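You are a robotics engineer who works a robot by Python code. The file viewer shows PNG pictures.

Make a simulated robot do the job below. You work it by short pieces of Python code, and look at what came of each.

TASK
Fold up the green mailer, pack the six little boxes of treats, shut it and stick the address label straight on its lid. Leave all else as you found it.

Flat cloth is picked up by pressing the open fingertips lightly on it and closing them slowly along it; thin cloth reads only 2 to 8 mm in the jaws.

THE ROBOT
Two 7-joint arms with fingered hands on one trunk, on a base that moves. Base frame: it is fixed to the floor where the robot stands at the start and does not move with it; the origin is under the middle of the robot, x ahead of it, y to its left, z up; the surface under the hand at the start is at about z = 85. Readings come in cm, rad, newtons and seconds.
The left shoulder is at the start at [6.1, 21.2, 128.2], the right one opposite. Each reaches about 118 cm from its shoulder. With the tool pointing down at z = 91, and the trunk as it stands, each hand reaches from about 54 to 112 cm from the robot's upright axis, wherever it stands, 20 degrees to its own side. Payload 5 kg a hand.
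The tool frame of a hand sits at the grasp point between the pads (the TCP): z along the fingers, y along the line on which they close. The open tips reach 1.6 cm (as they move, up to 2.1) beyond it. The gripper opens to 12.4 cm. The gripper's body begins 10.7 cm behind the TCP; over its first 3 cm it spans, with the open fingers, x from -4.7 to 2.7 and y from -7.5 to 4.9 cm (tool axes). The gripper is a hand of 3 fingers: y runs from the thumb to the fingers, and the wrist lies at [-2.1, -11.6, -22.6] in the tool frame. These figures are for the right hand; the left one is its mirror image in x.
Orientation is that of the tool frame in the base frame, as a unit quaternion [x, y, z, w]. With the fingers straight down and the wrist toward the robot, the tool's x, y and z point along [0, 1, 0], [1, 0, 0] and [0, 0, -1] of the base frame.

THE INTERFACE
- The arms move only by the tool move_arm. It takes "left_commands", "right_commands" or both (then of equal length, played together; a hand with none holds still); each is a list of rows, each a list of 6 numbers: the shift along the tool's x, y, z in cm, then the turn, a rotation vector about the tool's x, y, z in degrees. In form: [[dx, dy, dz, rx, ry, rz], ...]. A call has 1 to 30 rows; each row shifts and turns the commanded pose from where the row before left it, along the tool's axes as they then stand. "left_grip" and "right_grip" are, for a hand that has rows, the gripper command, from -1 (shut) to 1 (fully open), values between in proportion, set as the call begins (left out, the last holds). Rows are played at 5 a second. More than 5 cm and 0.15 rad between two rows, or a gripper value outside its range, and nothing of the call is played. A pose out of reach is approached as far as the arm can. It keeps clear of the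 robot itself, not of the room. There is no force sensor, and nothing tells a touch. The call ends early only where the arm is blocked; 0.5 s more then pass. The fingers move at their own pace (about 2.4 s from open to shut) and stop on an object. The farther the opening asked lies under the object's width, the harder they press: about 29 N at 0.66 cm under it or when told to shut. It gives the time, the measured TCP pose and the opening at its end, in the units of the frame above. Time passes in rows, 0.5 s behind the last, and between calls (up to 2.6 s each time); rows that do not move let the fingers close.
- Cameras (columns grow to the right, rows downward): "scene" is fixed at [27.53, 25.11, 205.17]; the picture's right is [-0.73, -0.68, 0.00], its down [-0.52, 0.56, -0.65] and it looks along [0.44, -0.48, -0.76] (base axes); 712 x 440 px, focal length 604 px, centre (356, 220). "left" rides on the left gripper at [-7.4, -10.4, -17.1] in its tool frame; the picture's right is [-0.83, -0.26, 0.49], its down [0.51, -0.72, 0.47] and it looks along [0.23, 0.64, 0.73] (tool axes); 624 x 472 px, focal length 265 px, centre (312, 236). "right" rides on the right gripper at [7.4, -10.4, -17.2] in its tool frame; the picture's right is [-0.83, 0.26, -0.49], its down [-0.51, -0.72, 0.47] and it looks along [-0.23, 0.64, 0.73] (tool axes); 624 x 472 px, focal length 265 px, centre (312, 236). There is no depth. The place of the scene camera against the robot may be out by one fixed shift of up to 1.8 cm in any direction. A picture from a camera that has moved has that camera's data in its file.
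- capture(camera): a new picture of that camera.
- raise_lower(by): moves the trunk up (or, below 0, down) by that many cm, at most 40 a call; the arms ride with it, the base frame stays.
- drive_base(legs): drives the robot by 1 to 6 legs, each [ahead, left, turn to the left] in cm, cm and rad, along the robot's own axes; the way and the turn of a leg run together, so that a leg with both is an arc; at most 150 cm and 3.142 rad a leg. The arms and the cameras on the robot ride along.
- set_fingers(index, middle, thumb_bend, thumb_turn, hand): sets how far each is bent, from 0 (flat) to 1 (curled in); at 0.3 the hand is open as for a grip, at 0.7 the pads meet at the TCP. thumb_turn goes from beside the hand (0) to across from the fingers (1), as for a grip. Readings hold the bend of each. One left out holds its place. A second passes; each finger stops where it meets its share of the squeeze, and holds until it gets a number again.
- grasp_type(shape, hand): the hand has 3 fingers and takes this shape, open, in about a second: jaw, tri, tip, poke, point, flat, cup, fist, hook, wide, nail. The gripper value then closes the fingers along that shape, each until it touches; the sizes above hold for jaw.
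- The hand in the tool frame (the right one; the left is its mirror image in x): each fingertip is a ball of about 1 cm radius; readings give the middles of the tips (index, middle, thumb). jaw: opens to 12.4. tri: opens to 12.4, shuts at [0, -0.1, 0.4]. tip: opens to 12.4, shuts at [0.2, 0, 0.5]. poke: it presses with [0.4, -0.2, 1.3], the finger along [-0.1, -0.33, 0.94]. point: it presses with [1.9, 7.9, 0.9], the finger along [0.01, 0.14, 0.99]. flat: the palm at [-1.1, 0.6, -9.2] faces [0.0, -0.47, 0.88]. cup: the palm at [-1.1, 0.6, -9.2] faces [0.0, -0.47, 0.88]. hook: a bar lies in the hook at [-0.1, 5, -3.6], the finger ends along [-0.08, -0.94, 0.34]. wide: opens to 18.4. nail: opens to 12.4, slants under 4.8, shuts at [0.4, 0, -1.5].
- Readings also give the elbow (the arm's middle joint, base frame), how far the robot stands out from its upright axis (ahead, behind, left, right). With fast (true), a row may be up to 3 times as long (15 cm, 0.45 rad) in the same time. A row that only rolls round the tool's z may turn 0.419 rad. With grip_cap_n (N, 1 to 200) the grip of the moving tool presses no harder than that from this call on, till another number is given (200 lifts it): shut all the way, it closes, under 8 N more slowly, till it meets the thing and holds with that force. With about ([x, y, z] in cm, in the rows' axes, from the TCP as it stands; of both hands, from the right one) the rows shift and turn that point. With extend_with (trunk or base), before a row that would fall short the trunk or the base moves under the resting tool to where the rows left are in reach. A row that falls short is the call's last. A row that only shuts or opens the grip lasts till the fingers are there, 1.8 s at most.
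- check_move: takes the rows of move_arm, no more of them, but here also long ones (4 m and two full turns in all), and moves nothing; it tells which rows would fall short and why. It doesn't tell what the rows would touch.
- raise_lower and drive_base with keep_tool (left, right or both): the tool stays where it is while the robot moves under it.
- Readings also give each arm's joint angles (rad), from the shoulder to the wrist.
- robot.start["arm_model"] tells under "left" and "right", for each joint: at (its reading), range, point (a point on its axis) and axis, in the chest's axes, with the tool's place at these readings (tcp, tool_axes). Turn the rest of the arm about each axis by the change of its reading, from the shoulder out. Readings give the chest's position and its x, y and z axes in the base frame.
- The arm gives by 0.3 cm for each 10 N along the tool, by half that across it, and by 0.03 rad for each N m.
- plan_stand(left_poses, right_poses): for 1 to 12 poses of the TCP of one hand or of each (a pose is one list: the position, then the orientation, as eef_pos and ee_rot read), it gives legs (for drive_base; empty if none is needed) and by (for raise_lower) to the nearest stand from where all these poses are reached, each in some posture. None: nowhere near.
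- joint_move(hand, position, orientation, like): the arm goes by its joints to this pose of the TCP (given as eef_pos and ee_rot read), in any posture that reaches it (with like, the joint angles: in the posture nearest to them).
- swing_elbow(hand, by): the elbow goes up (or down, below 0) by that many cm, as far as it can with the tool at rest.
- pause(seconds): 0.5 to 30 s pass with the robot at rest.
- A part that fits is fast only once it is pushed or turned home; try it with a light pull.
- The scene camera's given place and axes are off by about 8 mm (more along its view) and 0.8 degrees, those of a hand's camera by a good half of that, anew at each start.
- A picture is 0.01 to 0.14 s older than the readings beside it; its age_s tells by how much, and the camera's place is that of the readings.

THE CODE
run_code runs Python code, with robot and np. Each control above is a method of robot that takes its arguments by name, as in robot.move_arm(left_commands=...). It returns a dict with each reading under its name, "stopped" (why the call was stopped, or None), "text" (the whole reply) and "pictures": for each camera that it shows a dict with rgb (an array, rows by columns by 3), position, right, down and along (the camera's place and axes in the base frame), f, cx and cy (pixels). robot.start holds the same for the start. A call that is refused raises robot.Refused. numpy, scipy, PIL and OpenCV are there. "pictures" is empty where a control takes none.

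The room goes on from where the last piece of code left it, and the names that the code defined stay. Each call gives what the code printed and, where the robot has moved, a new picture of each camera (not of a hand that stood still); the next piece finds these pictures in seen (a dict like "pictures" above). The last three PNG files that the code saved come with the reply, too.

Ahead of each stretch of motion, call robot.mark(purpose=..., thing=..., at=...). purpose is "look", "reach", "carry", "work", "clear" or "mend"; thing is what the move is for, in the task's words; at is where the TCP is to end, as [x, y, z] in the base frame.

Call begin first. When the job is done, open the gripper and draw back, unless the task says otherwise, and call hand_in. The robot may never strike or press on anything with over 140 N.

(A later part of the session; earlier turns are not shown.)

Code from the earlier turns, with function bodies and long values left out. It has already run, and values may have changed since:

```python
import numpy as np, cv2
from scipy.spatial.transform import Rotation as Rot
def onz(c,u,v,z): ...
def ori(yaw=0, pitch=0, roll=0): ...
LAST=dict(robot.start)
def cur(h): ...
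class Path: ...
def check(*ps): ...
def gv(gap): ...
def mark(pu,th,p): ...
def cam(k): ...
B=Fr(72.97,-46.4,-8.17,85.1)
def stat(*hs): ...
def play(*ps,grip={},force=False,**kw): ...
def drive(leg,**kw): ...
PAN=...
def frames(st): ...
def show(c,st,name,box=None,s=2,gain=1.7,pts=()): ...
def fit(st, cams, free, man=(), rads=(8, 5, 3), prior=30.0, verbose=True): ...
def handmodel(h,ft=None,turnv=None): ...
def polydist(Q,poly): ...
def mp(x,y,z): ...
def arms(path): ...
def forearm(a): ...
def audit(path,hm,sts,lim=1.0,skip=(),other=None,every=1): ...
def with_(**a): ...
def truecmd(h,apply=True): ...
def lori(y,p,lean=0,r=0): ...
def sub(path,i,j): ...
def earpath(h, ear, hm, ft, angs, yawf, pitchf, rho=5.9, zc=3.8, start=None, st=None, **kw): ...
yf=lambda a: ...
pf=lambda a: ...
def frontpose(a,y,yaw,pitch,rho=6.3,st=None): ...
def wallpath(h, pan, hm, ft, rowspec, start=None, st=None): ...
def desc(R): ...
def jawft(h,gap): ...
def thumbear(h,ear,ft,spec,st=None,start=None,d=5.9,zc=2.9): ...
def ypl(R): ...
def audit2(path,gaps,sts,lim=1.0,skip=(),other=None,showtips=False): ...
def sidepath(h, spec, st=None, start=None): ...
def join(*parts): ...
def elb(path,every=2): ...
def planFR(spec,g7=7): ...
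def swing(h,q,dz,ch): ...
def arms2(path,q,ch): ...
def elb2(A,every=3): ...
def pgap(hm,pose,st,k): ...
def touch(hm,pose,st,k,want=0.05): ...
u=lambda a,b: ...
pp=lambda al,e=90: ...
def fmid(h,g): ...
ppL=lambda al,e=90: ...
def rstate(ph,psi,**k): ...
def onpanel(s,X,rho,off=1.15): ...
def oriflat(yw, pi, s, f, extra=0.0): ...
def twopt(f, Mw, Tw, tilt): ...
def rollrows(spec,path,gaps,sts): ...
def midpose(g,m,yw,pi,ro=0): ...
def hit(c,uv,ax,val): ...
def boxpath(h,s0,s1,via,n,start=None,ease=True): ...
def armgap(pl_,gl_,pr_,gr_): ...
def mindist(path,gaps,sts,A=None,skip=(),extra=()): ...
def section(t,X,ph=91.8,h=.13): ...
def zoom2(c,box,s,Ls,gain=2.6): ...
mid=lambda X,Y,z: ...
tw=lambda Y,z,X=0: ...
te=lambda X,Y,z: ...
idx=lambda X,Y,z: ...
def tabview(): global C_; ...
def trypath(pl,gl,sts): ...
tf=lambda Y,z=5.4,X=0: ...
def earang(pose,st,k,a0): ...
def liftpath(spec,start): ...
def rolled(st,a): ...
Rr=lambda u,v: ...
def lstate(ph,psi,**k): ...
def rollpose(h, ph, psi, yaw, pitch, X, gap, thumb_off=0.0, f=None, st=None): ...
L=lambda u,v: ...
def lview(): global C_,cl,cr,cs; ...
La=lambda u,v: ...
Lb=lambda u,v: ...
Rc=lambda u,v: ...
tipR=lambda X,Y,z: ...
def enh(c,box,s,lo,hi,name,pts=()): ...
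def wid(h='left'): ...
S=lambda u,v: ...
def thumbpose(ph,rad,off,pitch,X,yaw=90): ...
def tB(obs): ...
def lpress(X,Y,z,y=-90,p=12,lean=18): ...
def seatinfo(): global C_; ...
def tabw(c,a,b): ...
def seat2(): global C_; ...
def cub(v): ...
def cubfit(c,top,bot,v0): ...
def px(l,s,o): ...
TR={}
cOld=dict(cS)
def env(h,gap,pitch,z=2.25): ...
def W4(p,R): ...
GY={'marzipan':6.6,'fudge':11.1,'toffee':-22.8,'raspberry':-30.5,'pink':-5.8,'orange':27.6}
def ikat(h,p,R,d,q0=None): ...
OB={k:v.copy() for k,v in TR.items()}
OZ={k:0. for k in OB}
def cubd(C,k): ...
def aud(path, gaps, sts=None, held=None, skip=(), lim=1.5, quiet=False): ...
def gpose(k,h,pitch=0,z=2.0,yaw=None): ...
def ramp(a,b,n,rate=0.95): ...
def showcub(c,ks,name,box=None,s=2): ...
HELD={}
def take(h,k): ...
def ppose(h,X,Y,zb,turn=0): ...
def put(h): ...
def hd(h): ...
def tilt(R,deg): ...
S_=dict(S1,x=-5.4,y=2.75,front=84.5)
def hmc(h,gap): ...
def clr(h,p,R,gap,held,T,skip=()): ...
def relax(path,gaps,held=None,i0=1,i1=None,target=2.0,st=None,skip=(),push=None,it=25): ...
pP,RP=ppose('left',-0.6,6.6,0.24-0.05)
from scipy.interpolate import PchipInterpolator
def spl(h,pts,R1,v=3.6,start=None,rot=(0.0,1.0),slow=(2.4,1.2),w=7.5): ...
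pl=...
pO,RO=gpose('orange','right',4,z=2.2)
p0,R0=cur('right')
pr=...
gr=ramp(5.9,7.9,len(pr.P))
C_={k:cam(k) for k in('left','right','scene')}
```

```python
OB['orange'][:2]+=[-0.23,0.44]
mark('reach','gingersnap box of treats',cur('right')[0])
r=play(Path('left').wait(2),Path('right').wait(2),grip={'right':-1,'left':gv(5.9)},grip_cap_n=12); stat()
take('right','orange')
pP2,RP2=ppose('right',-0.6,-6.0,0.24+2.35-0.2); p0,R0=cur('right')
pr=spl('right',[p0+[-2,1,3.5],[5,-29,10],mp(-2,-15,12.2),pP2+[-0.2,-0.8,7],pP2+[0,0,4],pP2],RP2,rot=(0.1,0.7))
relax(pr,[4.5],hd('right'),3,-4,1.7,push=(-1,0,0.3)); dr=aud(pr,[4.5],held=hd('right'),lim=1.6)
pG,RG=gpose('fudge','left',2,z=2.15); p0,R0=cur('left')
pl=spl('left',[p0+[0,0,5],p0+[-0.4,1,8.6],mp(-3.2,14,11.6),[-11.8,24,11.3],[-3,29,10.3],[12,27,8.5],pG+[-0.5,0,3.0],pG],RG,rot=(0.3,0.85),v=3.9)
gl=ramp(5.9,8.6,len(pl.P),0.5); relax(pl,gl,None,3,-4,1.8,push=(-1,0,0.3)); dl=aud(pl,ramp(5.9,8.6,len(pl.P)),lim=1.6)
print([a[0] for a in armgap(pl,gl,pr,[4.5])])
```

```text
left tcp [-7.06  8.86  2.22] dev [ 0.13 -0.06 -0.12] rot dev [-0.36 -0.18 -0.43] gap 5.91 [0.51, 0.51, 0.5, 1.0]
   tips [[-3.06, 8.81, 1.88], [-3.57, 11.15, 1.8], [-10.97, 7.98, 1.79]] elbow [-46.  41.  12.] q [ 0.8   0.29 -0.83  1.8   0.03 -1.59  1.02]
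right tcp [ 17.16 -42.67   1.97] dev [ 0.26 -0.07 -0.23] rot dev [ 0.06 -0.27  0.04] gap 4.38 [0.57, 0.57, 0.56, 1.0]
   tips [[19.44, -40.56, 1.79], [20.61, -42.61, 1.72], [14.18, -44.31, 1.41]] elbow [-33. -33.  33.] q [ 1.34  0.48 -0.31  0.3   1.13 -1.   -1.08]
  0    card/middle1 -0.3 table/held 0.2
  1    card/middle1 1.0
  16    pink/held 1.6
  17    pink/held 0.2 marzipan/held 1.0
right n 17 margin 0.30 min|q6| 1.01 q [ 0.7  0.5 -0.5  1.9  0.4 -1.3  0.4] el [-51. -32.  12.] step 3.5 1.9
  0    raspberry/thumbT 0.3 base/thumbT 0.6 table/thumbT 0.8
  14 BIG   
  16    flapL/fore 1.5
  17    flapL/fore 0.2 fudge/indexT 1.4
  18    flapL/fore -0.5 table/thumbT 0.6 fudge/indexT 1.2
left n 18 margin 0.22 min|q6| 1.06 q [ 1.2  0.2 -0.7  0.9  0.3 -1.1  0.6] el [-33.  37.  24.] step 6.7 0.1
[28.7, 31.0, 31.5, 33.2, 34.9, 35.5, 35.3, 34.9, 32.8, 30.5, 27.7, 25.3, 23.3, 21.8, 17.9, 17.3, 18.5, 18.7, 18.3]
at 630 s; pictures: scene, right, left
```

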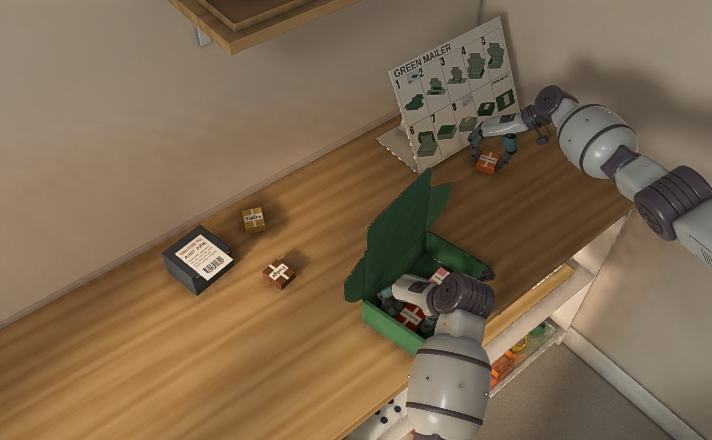

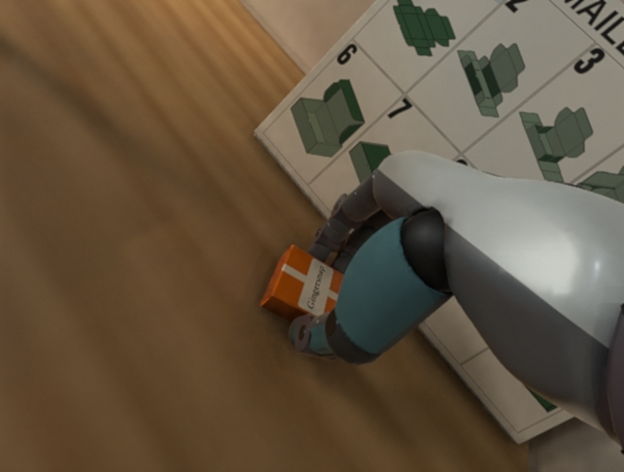

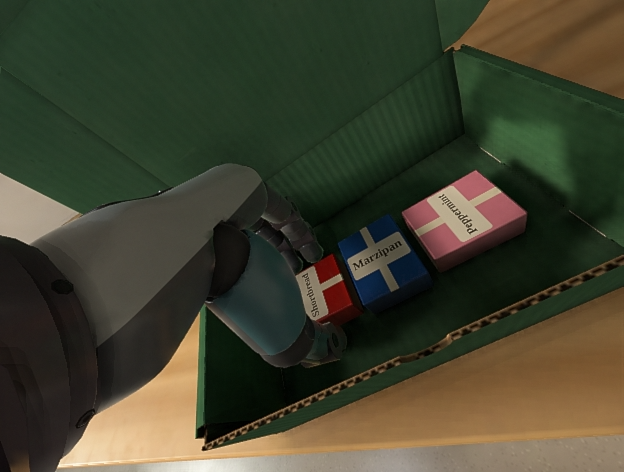

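```python
def gpose(k,h,pitch=0,z=2.0,yaw=None,roll=0):
    R=ori(GY[k] if yaw is None else yaw,pitch,roll); sx=-1 if h=='left' else 1
    c=np.array([*TR[k][:2],z-0.5]); return c-R@np.array([-0.2*sx,0,0.5]),R
pG,RG=gpose('fudge','left',2,z=2.25,roll=-13); p0,R0=cur('left')
pl=spl('left',[p0+[0,0,5],p0+[-0.4,1,8.6],mp(-3.2,14,11.6),[-12,24,11.3],[-4,31,10.3],[11,30.5,8.8],pG+[-1.5,1.2,4.0],pG+[-0.1,0.1,1.8],pG],RG,rot=(0.2,0.6),v=3.9)
gl=ramp(5.9,8.6,len(pl.P)); relax(pl,gl,None,3,-4,1.7,push=(-1,0.5,0.3)); dl=aud(pl,gl,lim=2.0)
print([a[0] for a in armgap(pl,gl,pr,[4.5])]); print((jawft('left',8.6)@RG.T+pG).round(2))
```

```text
0    raspberry/thumbT 0.3 base/thumbT 0.6 table/thumbT 0.8 front/thumb1 1.6
  1    front/thumb2 1.8 lid/middle1 1.8 raspberry/thumbT 2.0 back/middle2 2.0
  2    lid/middle1 1.6
  4    spineL/thumbT 2.0 innerL/thumbT 2.0
  18    fudge/middleT 1.4
  19    table/middleT 0.6 fudge/indexT 1.2
left n 19 margin 0.22 min|q6| 0.96 q [ 1.1  0.2 -0.6  0.9  0.4 -1.   0.6] el [-35.  40.  22.] step 3.8 2.2
[28.7, 31.0, 31.5, 33.1, 34.8, 35.8, 36.3, 36.8, 36.3, 35.3, 33.3, 30.8, 28.5, 26.9, 24.3, 23.7, 23.4, 22.9, 22.1, 21.6]
[[26.97 24.85  2.27]
 [26.6  27.21  1.65]
 [16.48 23.65  1.82]]
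at 630 s; pictures: none, as the robot has not moved
```

```python
pG-= [0,0,0.15]; pl.P[-1]=(pG,RG)
mark('carry','gingersnap box of treats',pP2)
r=play(pl,pr,grip={'left':gv(8.6)}); stat(); put('right'); OZ['orange']=2.55
C_={k:cam(k) for k in('left','right','scene')}
showcub(C_['left'],OB,'a.png',(220,180,440,400),4); showcub(C_['right'],OB,'b.png',(100,140,440,440),3)
```

```text
left tcp [21.8  24.62  2.28] dev [ 0.15 -0.16  0.15] rot dev [-0.24 -0.26 -0.16] gap 8.37 [0.42, 0.42, 0.44, 0.99]
   tips [[27.1, 24.68, 2.16], [26.83, 26.94, 1.66], [16.6, 23.57, 1.88]] elbow [-35.  39.  22.] q [ 1.13  0.24 -0.56  0.92  0.43 -0.95  0.58]
right tcp [-4.38 -3.78  4.56] dev [ 0.06 -0.11 -0.03] rot dev [ 0.05 -0.21  0.26] gap 4.25 [0.57, 0.57, 0.55, 1.0]
   tips [[-1.62, -2.34, 4.38], [-1.03, -4.61, 4.31], [-7.78, -4.57, 3.85]] elbow [-51. -32.  12.] q [ 0.69  0.46 -0.52  1.85  0.38 -1.31  0.41]
at 635 s; pictures: scene, right, left, a.png, b.png
```

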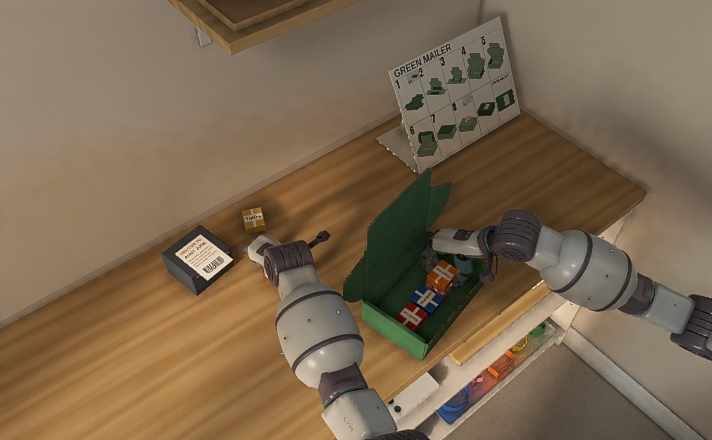

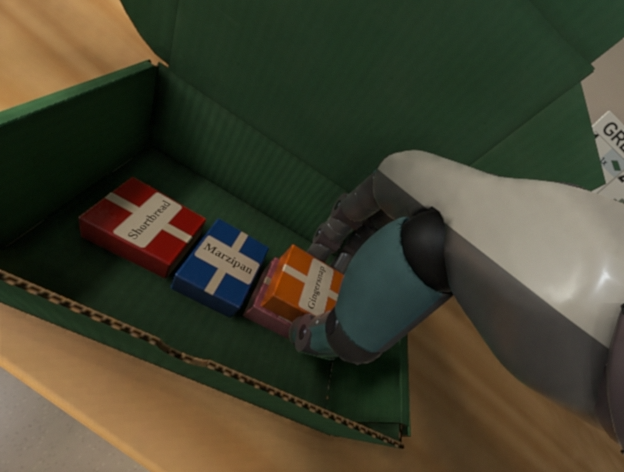

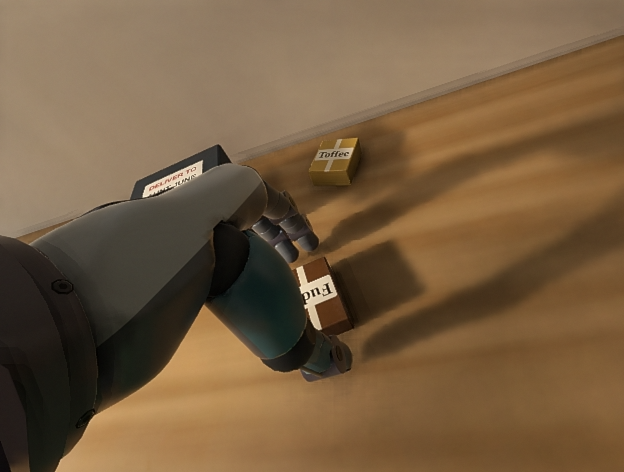

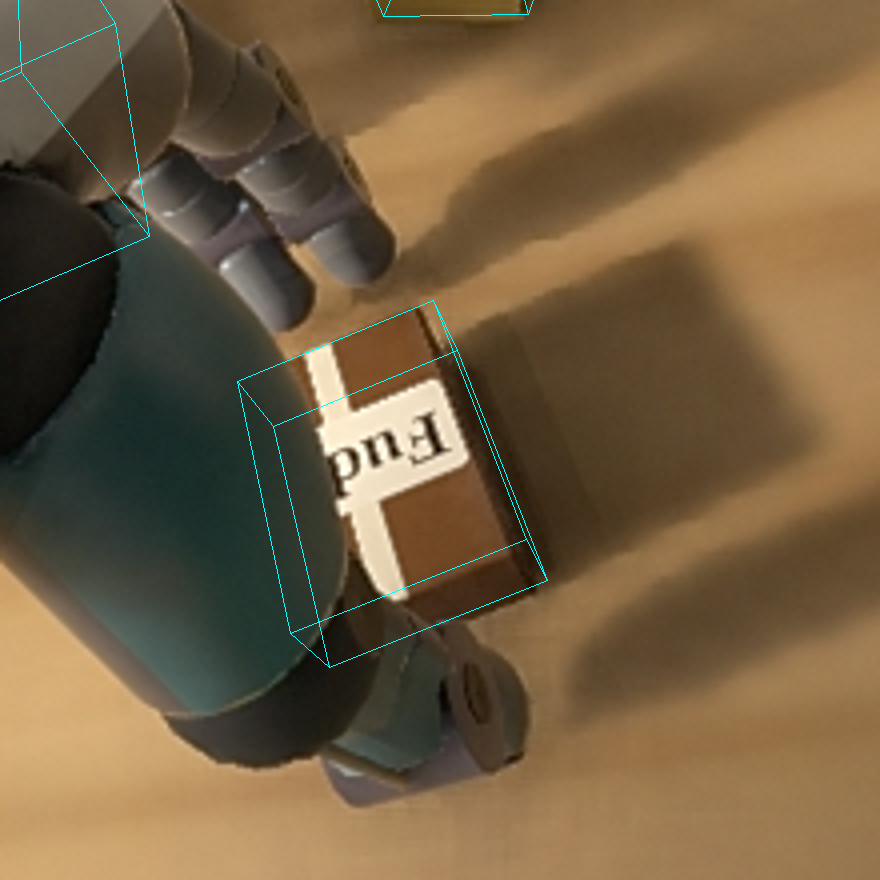

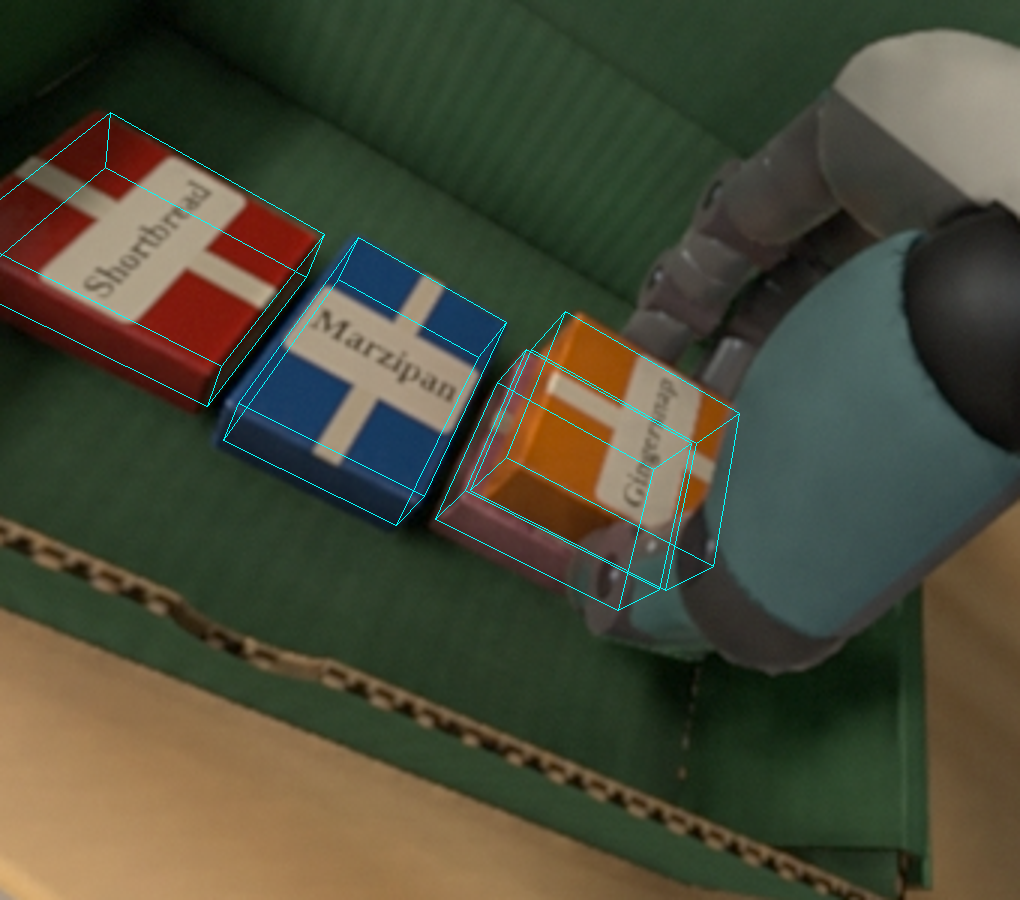

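```python
mark('reach','fudge box of treats',cur('left')[0]+[0,0,-0.4])
r=play(Path('left').by([-0.1,0.1,-0.4],n=1).wait(2),Path('right').wait(3),grip={'left':-1,'right':gv(5.9)},grip_cap_n=12); stat()
OB['fudge'][:2]+=[-0.1,0.15]
take('left','fudge')
pP,RP=ppose('left',-0.6,0.4,0.24+2.3); p0,R0=cur('left')
pl=spl('left',[p0+[-2,1.5,3.5],[9,31,9],[-4,31,11],[-11.5,24,12],mp(-3,13,12.2),pP+[-0.3,1.5,6.3],pP+[0,0.1,3.3],pP],RP,rot=(0.1,0.7),v=3.8)
relax(pl,[5.6],hd('left'),3,-4,1.7,push=(-1,0.5,0.3)); dl=aud(pl,[5.6],held=hd('left'),lim=1.6)
p0,R0=cur('right')
pr=spl('right',[p0+[0,0,4],p0+[-0.8,-1,7.5],mp(-5,-14,14),[-12,-22,15]],ori(25,15),rot=(0.35,1),v=3.0)
dr=aud(pr,[5.9],lim=1.6)
print([a[0] for a in armgap(pl,[5.6],pr,[5.9])])
```

```text
left tcp [21.74 24.73  1.78] dev [ 0.18 -0.15  0.05] rot dev [-0.15 -0.32 -0.15] gap 6.07 [0.52, 0.51, 0.5, 1.0]
   tips [[25.66, 24.55, 1.69], [25.29, 26.76, 1.15], [17.7, 23.79, 1.19]] elbow [-35.  40.  23.] q [ 1.13  0.25 -0.58  0.92  0.43 -0.94  0.59]
right tcp [-4.32 -3.89  4.5 ] dev [ 0.12 -0.22 -0.09] rot dev [ 0.14 -0.27  0.18] gap 5.74 [0.51, 0.51, 0.52, 1.0]
   tips [[-0.72, -2.19, 4.32], [-0.11, -4.5, 4.26], [-8.34, -4.75, 3.73]] elbow [-52. -32.  12.] q [ 0.69  0.46 -0.52  1.85  0.37 -1.3   0.41]
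  0    table/held -0.1
  19    orange/held 1.0 marzipan/held 1.5
  20    marzipan/held 0.1 raspberry/held 0.8 pink/held 0.9 orange/held 1.0
left n 20 margin 0.38 min|q6| 0.95 q [ 0.8  0.2 -0.8  1.8  0.1 -1.5  1.1] el [-47.  39.  11.] step 3.7 0.1
  0    orange/thumbT 0.3 pink/thumbT 1.0
  1    orange/thumbT 1.3
right n 10 margin 0.43 min|q6| 1.04 q [ 0.4  0.9 -0.1  2.1  0.9 -1.   0.1] el [-65. -48.  19.] step 2.9 3.3
[21.5, 21.7, 22.3, 24.4, 27.8, 30.8, 33.5, 36.2, 39.0, 40.6, 39.7, 36.3, 32.7, 29.2, 25.7, 22.8, 19.9, 16.4, 14.4, 14.2, 14.2]
at 636 s; pictures: scene, right, left
```

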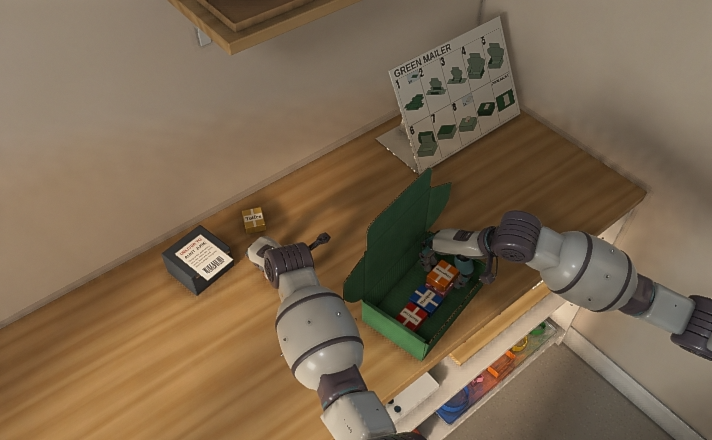

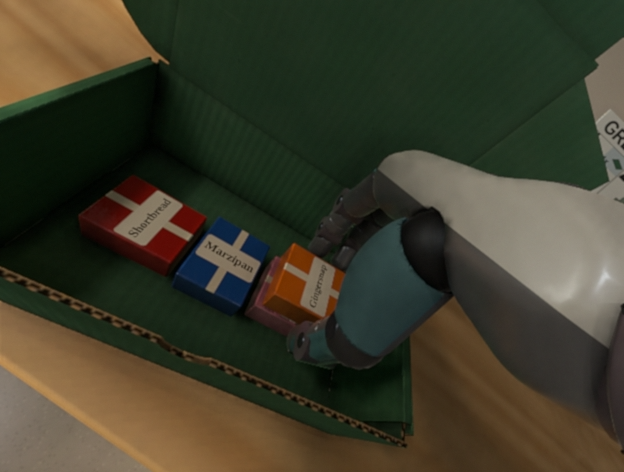

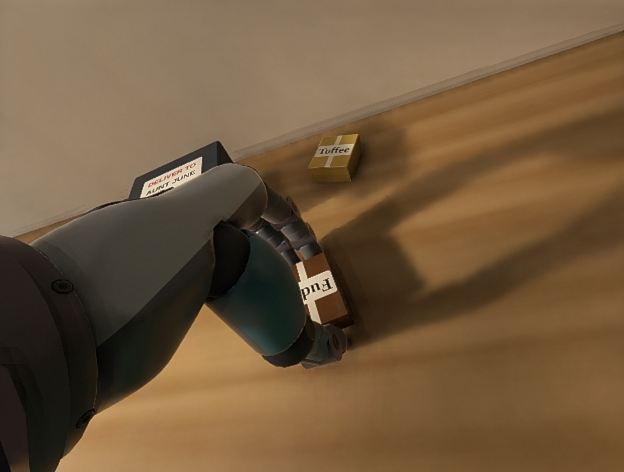

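```python
mark('carry','fudge box of treats',pP)
r=play(pl,pr); stat(); put('left')
C_={k:cam(k) for k in('left','right','scene')}
showcub(C_['left'],OB,'a.png',(200,140,540,440),3); showcub(C_['right'],OB,'b.png')
```

```text
left tcp [-5.84  2.58  4.54] dev [ 0.04 -0.15  0.27] rot dev [-0.32 -0.53 -0.02] gap 5.54 [0.53, 0.52, 0.51, 1.0]
   tips [[-2.06, 2.37, 4.36], [-2.5, 4.77, 3.84], [-9.83, 1.59, 4.07]] elbow [-47.  38.  10.] q [ 0.77  0.23 -0.78  1.79  0.06 -1.46  1.1 ]
right tcp [-12.01 -22.27  14.9 ] dev [-0.01 -0.27 -0.1 ] rot dev [-0.14 -0.08 -0.04] gap 5.87 [0.51, 0.51, 0.51, 1.0]
   tips [[-8.89, -19.84, 15.44], [-7.88, -21.96, 15.45], [-15.43, -23.91, 13.5]] elbow [-65. -49.  19.] q [ 0.4   0.86 -0.12  2.08  0.91 -1.04  0.06]
at 640 s; pictures: scene, right, left, a.png, b.png
```

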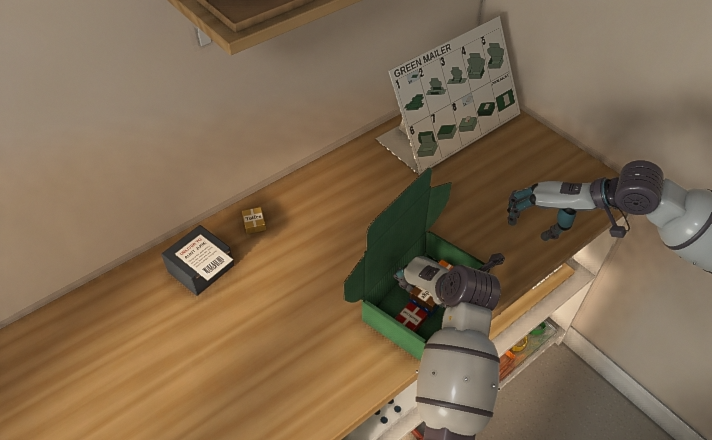

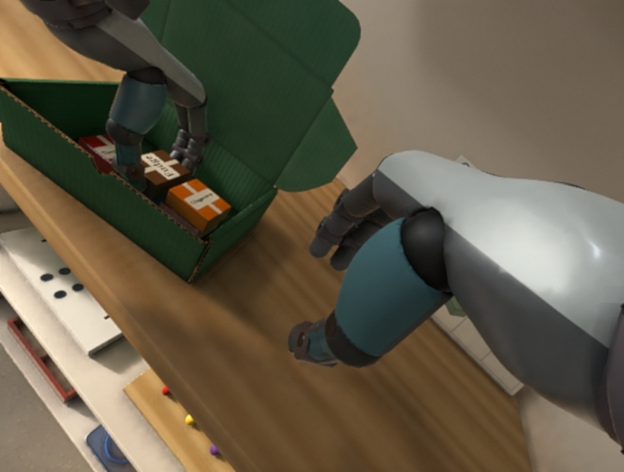

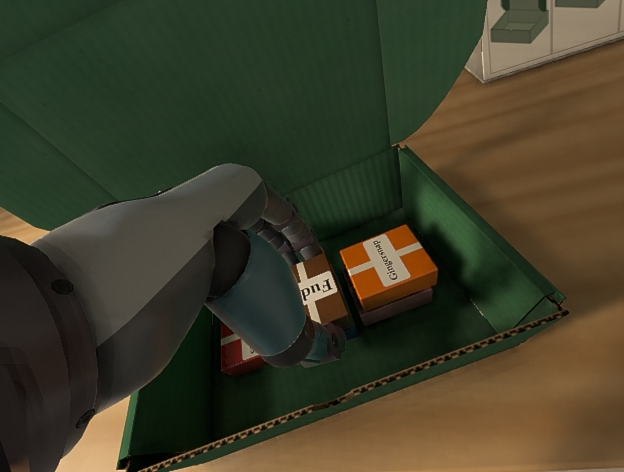

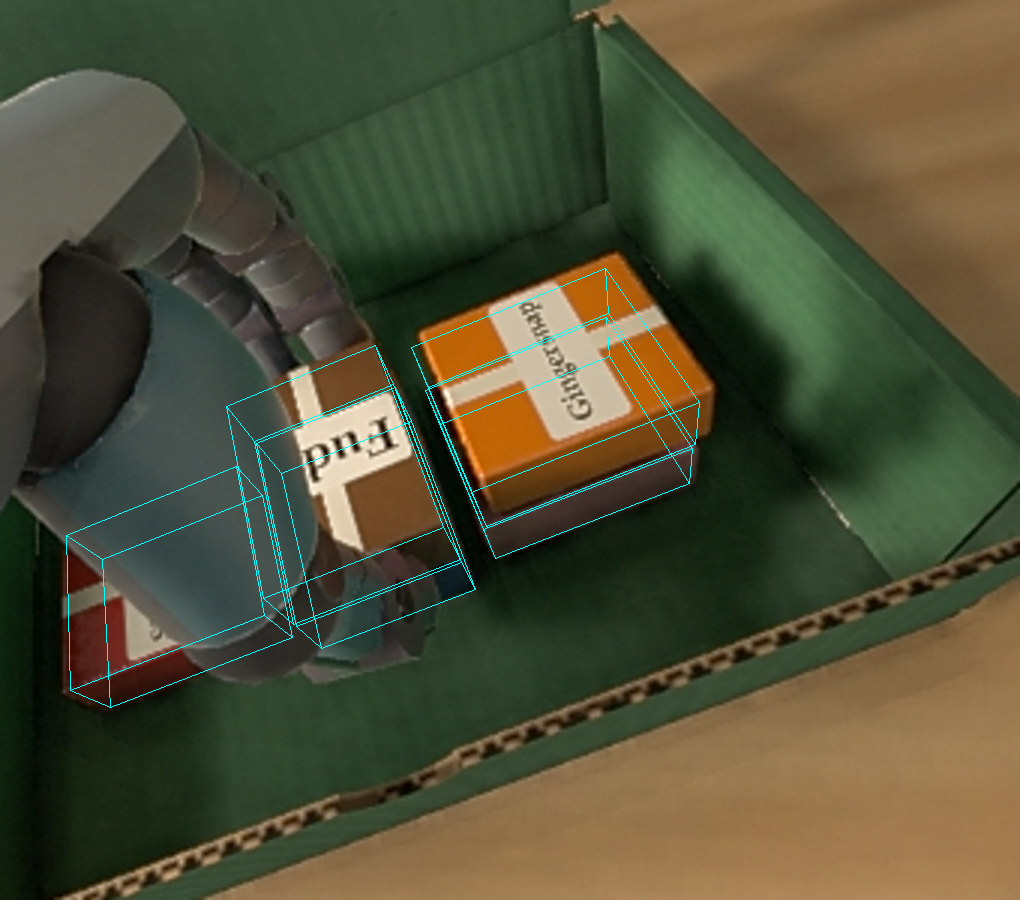

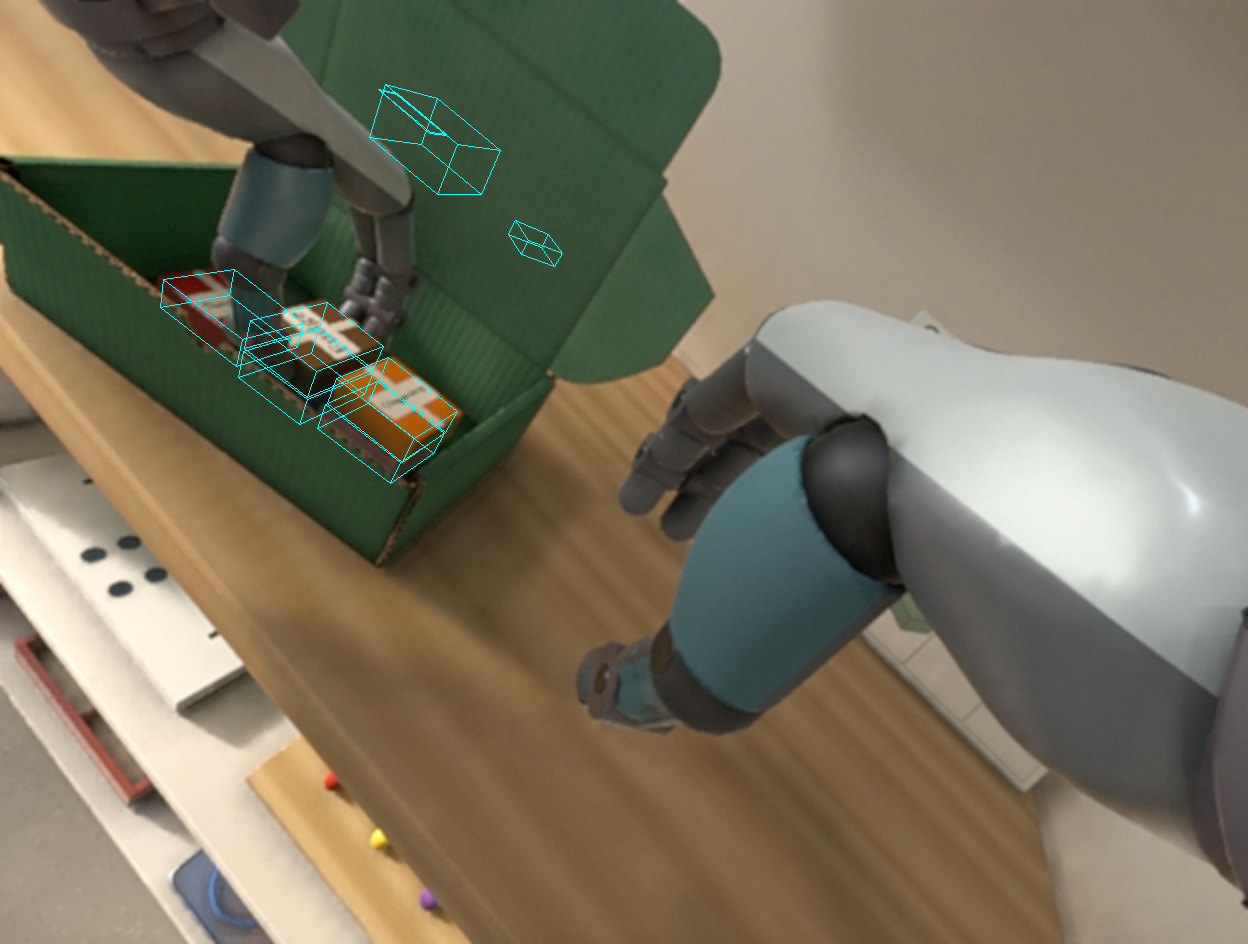

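```python
for k in ('marzipan','pink','raspberry','orange','fudge'): OB[k][5]=2.45
OZ['orange']=OZ['fudge']=2.7
pG,RG=gpose('toffee','left',4,z=2.1,roll=-6); DRV=15.5
print(ikat('left',pG,RG,DRV))
pA=pG+[-DRV-0.5,0.6,5.0]; p0,R0=cur('left')
pl=spl('left',[p0+[0,0.3,4],p0+[-0.8,2,7.2],mp(-3.4,14,11.9),[-12,24,11.5],[-4,31.5,10.5],[12,29.5,9],pA],RG,rot=(0.35,0.9),v=3.9,slow=(2.4,2.0))
gl=ramp(7.0,8.6,len(pl.P)); relax(pl,gl,None,3,-2,1.8,push=(-1,0.5,0.3)); dl=aud(pl,gl,lim=2.2)
A=arms(pl)[-1]; fa=forearm(A); hm=hmc('left',8.6); CC=np.vstack([hm[0]@RG.T+pA,fa[0]]); rr=np.r_[hm[1],fa[1]]; T=frames(S_)
for d in (0,4,8,12,15.5):
    Q=CC+[d,0,0]; print(d,min((round(float((polydist((Q-T[k][1])@T[k][0],PAN[k][3])-rr).min()),1),k) for k in PAN),min((round(float((cubd(Q,k)-rr).min()),1),k) for k in OB),round((49.1-Q[:,0]-rr).min(),1))
print(A[0],A[1])
```

```text
(array([ 1.37,  0.15, -0.79,  0.45,  1.09, -0.78, -0.35]), np.float64(0.0002), np.float64(0.41), array([-14.,  35.,  32.]), 91.3)
  0    fudge/thumbT 0.3 marzipan/thumbT 0.8 front/thumb2 1.6 lid/middle1 1.7
  1    fudge/thumbT 1.4 lid/middle1 1.5 back/middle2 1.8 front/thumb3 1.9
  2    lid/middle1 1.7
left n 19 margin 0.38 min|q6| 0.91 q [ 1.3  0.2 -0.7  0.7  0.9 -0.9 -0.2] el [-30.  37.  30.] step 3.9 4.2
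0 (4.9, 'flapL') (7.3, 'toffee') 17.7
4 (4.8, 'flapL') (4.5, 'toffee') 13.7
8 (5.3, 'flapL') (3.6, 'toffee') 9.7
12 (6.3, 'flapL') (3.6, 'toffee') 5.7
15.5 (7.5, 'flapL') (3.9, 'toffee') 2.2
[-30.21  37.16  30.25] [13.5  30.14 28.45]
at 640 s; pictures: none, as the robot has not moved
```

```python
mark('clear','fudge box of treats',cur('left')[0]+[0,0,7])
r=play(Path('left').wait(2),grip={'left':gv(7.0)})
mark('reach','toffee box of treats',pG)
r=play(pl,grip={'left':gv(8.6)}); stat()
def drivecheck(ds):
    T=frames(S_)
    for h in('left','right'):
        p,R=cur(h); el=B.l(LAST[h+'_elbow']); wr=p+R@np.array([2.1 if h=='left' else -2.1,-11.6,-22.6]); fa=forearm((el,wr)); hm=handmodel(h); CC=np.vstack([hm[0]@R.T+p,fa[0]]); rr=np.r_[hm[1],fa[1]]
        print(h,[(min(round(float((polydist((CC+[d,0,0]-T[k][1])@T[k][0],PAN[k][3])-rr).min()),1) for k in PAN),min(round(float((cubd(CC+[d,0,0],k)-rr).min()),1) for k in OB)) for d in ds])
drivecheck((0,4,8,12,15.5))
C_={k:cam(k) for k in('left','right','scene')}; showcub(C_['left'],OB,'a.png')
```

```text
left tcp [24.11 20.67  7.08] dev [ 0.26 -0.27 -0.04] rot dev [-0.4  -0.21  0.02] gap 8.45 [0.42, 0.42, 0.44, 0.99]
   tips [[28.61, 17.71, 7.16], [29.61, 20.04, 6.8], [19.2, 22.77, 6.36]] elbow [-30.  37.  30.] q [ 1.32  0.19 -0.64  0.66  0.91 -0.92 -0.25]
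right tcp [-11.9 -22.2  14.9] dev [ 0.1 -0.2 -0.1] rot dev [-0.14 -0.08 -0.04] gap 5.87 [0.51, 0.51, 0.51, 1.0]
   tips [[-8.78, -19.76, 15.44], [-7.77, -21.88, 15.45], [-15.32, -23.84, 13.5]] elbow [-65. -49.  19.] q [ 0.4   0.86 -0.12  2.08  0.91 -1.04  0.06]
left [(4.8, 7.3), (4.6, 4.5), (5.2, 3.6), (6.1, 3.6), (7.2, 3.8)]
right [(10.3, 15.7), (10.5, 15.6), (7.2, 16.2), (4.9, 17.0), (4.5, 18.3)]
at 647 s; pictures: scene, left, a.png
```

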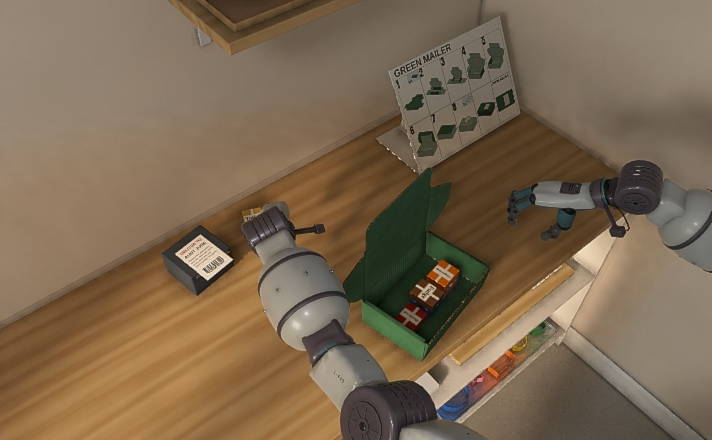

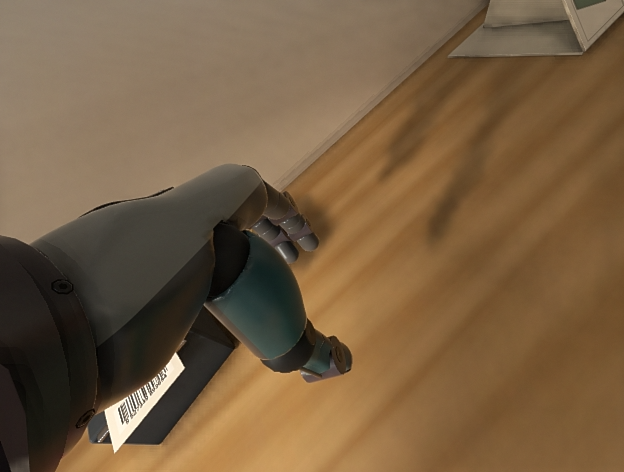

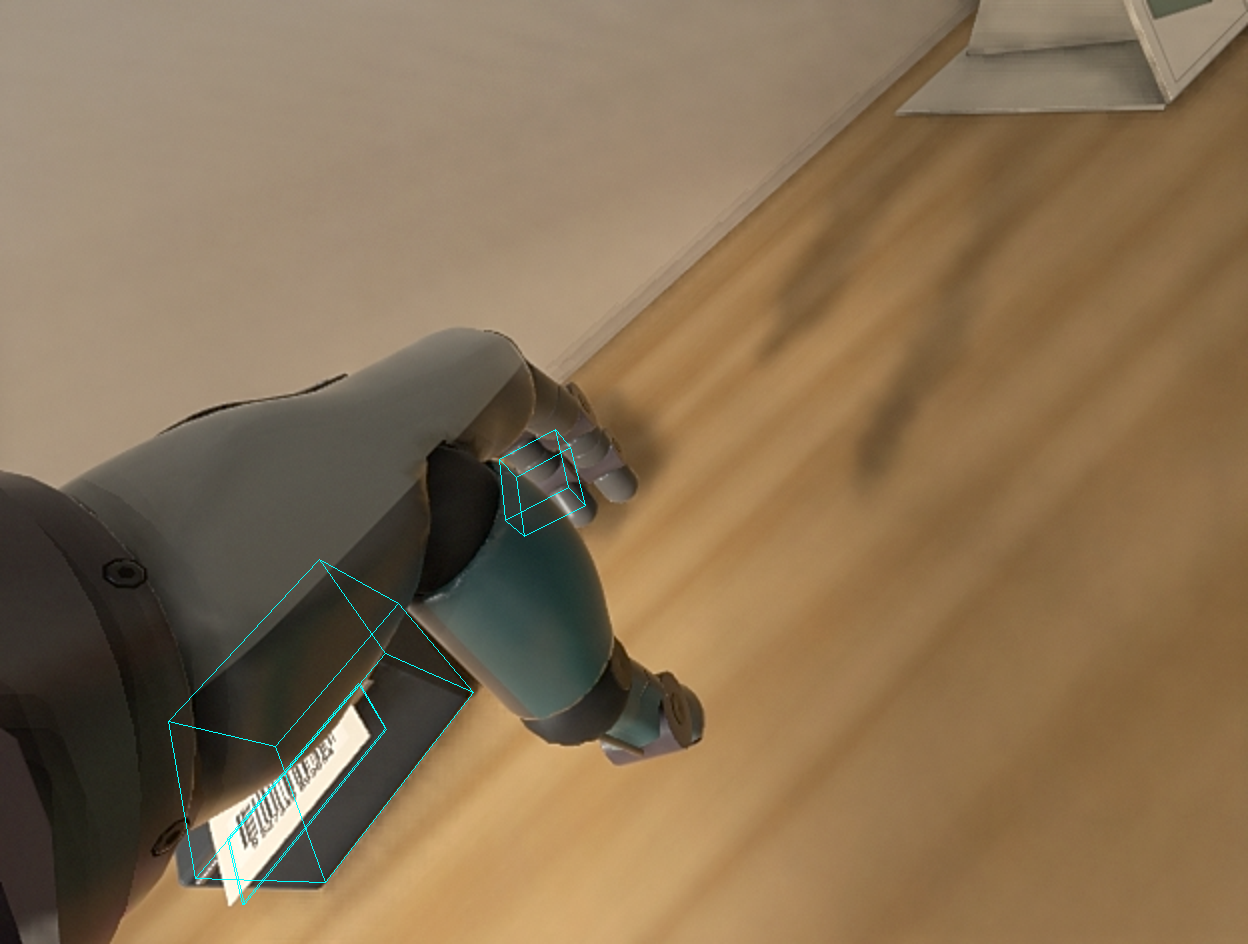

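```python
cLab1=C_['left']
r=drive([15.3,0,0]); stat()
C_={k:cam(k) for k in('left','right','scene')}; showcub(C_['left'],OB,'a.png',(220,180,440,400),4)
```

```text
robot [-60.71   8.96   0.  ] 0.03399930914231142
left tcp [39.27 20.7   7.17] dev [ 0.26 -0.27  0.05] rot dev [-0.4  -0.21  0.02] gap 8.45 [0.42, 0.42, 0.44, 0.99]
   tips [[43.76, 17.75, 7.25], [44.77, 20.08, 6.89], [34.36, 22.81, 6.45]] elbow [-15.  37.  30.] q [ 1.32  0.19 -0.64  0.66  0.91 -0.92 -0.25]
right tcp [  3.36 -22.08  14.86] dev [ 0.1  -0.2  -0.14] rot dev [-0.1  -0.23 -0.04] gap 5.87 [0.51, 0.51, 0.51, 1.0]
   tips [[6.47, -19.64, 15.41], [7.49, -21.77, 15.42], [-0.06, -23.72, 13.45]] elbow [-49. -48.  19.] q [ 0.4   0.86 -0.12  2.08  0.91 -1.04  0.06]
at 649 s; pictures: scene, right, left, a.png
```

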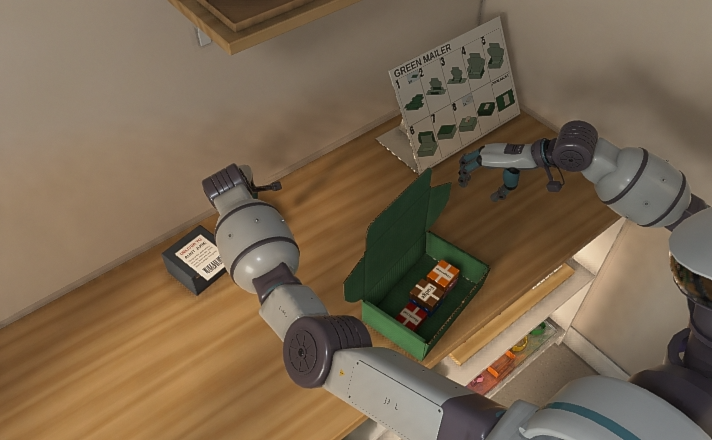

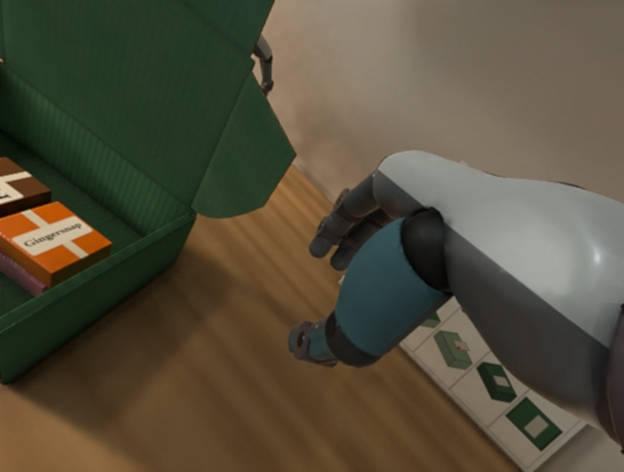

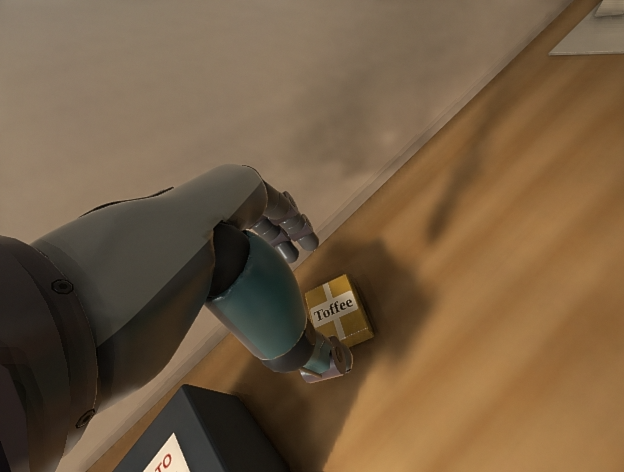

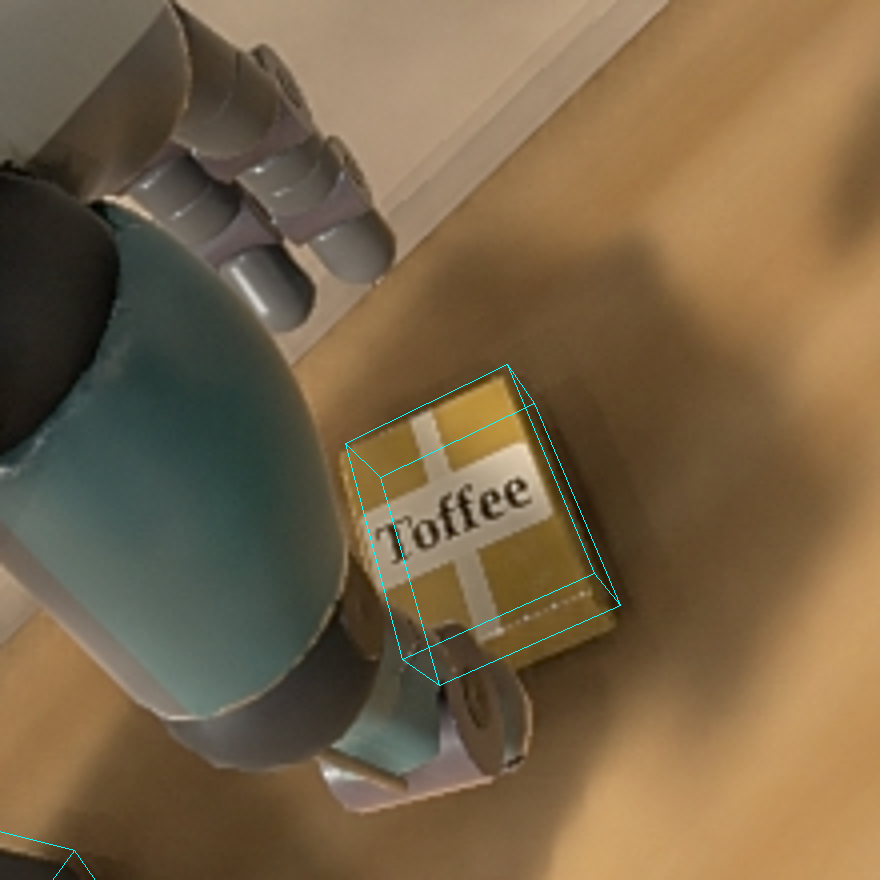

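```python
TR['toffee'][:2]+=[-0.35,0.3]; OB['toffee']=TR['toffee'].copy()
pG,RG=gpose('toffee','left',4,z=2.15,roll=-6); pG-=[0.22,-0.22,0]
pl=Path('left').to(pG,RG,n=4); d=aud(pl,[8.6],lim=1.2)
r=play(pl); r=play(Path('left').wait(2),grip={'left':-1},grip_cap_n=12); stat('left')
take('left','toffee'); HELD['left']['dims'][2]=2.45
C_={k:cam(k) for k in('left','right','scene')}; cLab2=C_['left']
```

```text
3    toffee/middleT 1.1
  4    table/thumbT 0.5 toffee/indexT 0.9
left n 4 margin 0.49 min|q6| 0.84 q [ 1.3  0.2 -0.6  0.5  0.9 -0.8 -0.3] el [-15.  35.  30.] step 1.2 0.0
left tcp [39.68 20.76  2.24] dev [ 0.41 -0.1   0.07] rot dev [-0.4  -0.21  0.02] gap 5.69 [0.52, 0.52, 0.51, 1.0]
   tips [[42.8, 18.41, 2.05], [43.83, 20.63, 1.81], [36.07, 22.24, 1.62]] elbow [-14.  34.  31.] q [ 1.33  0.13 -0.61  0.48  0.94 -0.82 -0.37]
at 653 s; pictures: scene, left
```

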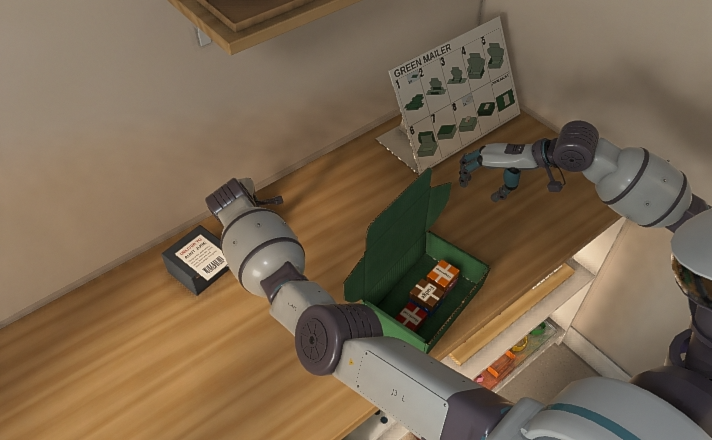

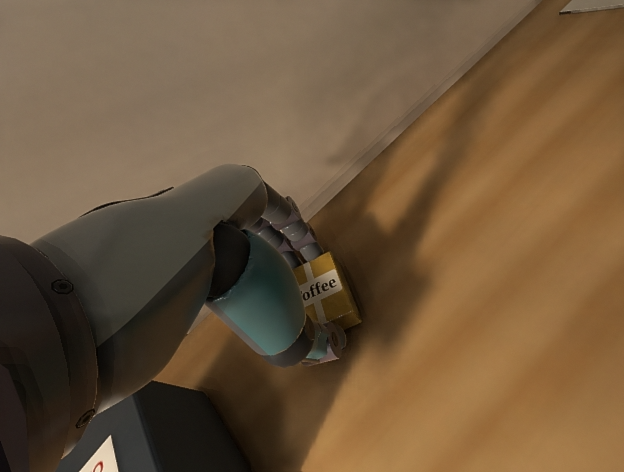

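```python
mark('carry','toffee box of treats',mp(-0.6,6.6,4.8))
pl=Path('left').by([-1.5,1.0,5.0],n=3); d=aud(pl,[5.7],held=hd('left'),lim=1.2)
r=play(pl); drivecheck((0,-4,-8,-12,-15.5))
r=drive([-15.5,0,0]); stat()
C_={k:cam(k) for k in('left','right','scene')}; cLab3=C_['left']
S1=fit(S_,[C_['scene'],C_['right']],['x','y','yaw','front','lid','flapR']); show(C_['right'],S1,'b.png')
```

```text
0    table/held -0.1
left n 3 margin 0.49 min|q6| 0.84 q [ 1.3  0.2 -0.6  0.8  0.9 -1.  -0.2] el [-16.  39.  28.] step 1.8 0.0
left [(7.4, 7.0), (6.5, 7.1), (5.4, 8.2), (5.4, 9.1), (5.5, 10.0)]
right [(4.4, 18.1), (5.0, 16.7), (7.7, 16.0), (10.7, 15.5), (10.1, 15.7)]
robot [-76.08   8.36   0.  ] 0.20588664768155596
left tcp [22.66 21.64  7.24] dev [ 0.36 -0.23  0.07] rot dev [-0.33 -0.3   0.03] gap 5.62 [0.52, 0.52, 0.52, 1.0]
   tips [[25.79, 19.29, 7.05], [26.81, 21.52, 6.81], [18.97, 23.14, 6.66]] elbow [-31.  39.  28.] q [ 1.28  0.23 -0.62  0.75  0.89 -0.95 -0.22]
right tcp [-12.01 -22.2   14.87] dev [ 0.07 -0.2  -0.13] rot dev [-0.14 -0.08 -0.03] gap 5.87 [0.51, 0.51, 0.51, 1.0]
   tips [[-8.89, -19.77, 15.41], [-7.88, -21.89, 15.42], [-15.43, -23.84, 13.47]] elbow [-65. -48.  19.] q [ 0.4   0.86 -0.12  2.08  0.91 -1.04  0.06]
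362 pts, med res 0.48; x -5.65(0.0), y 2.81(0.0), yaw 12.38(0.1), front 82.60(0.3), lid 0.64(0.1), flapR 12.99(1.5)
at 656 s; pictures: scene, right, left, b.png
```

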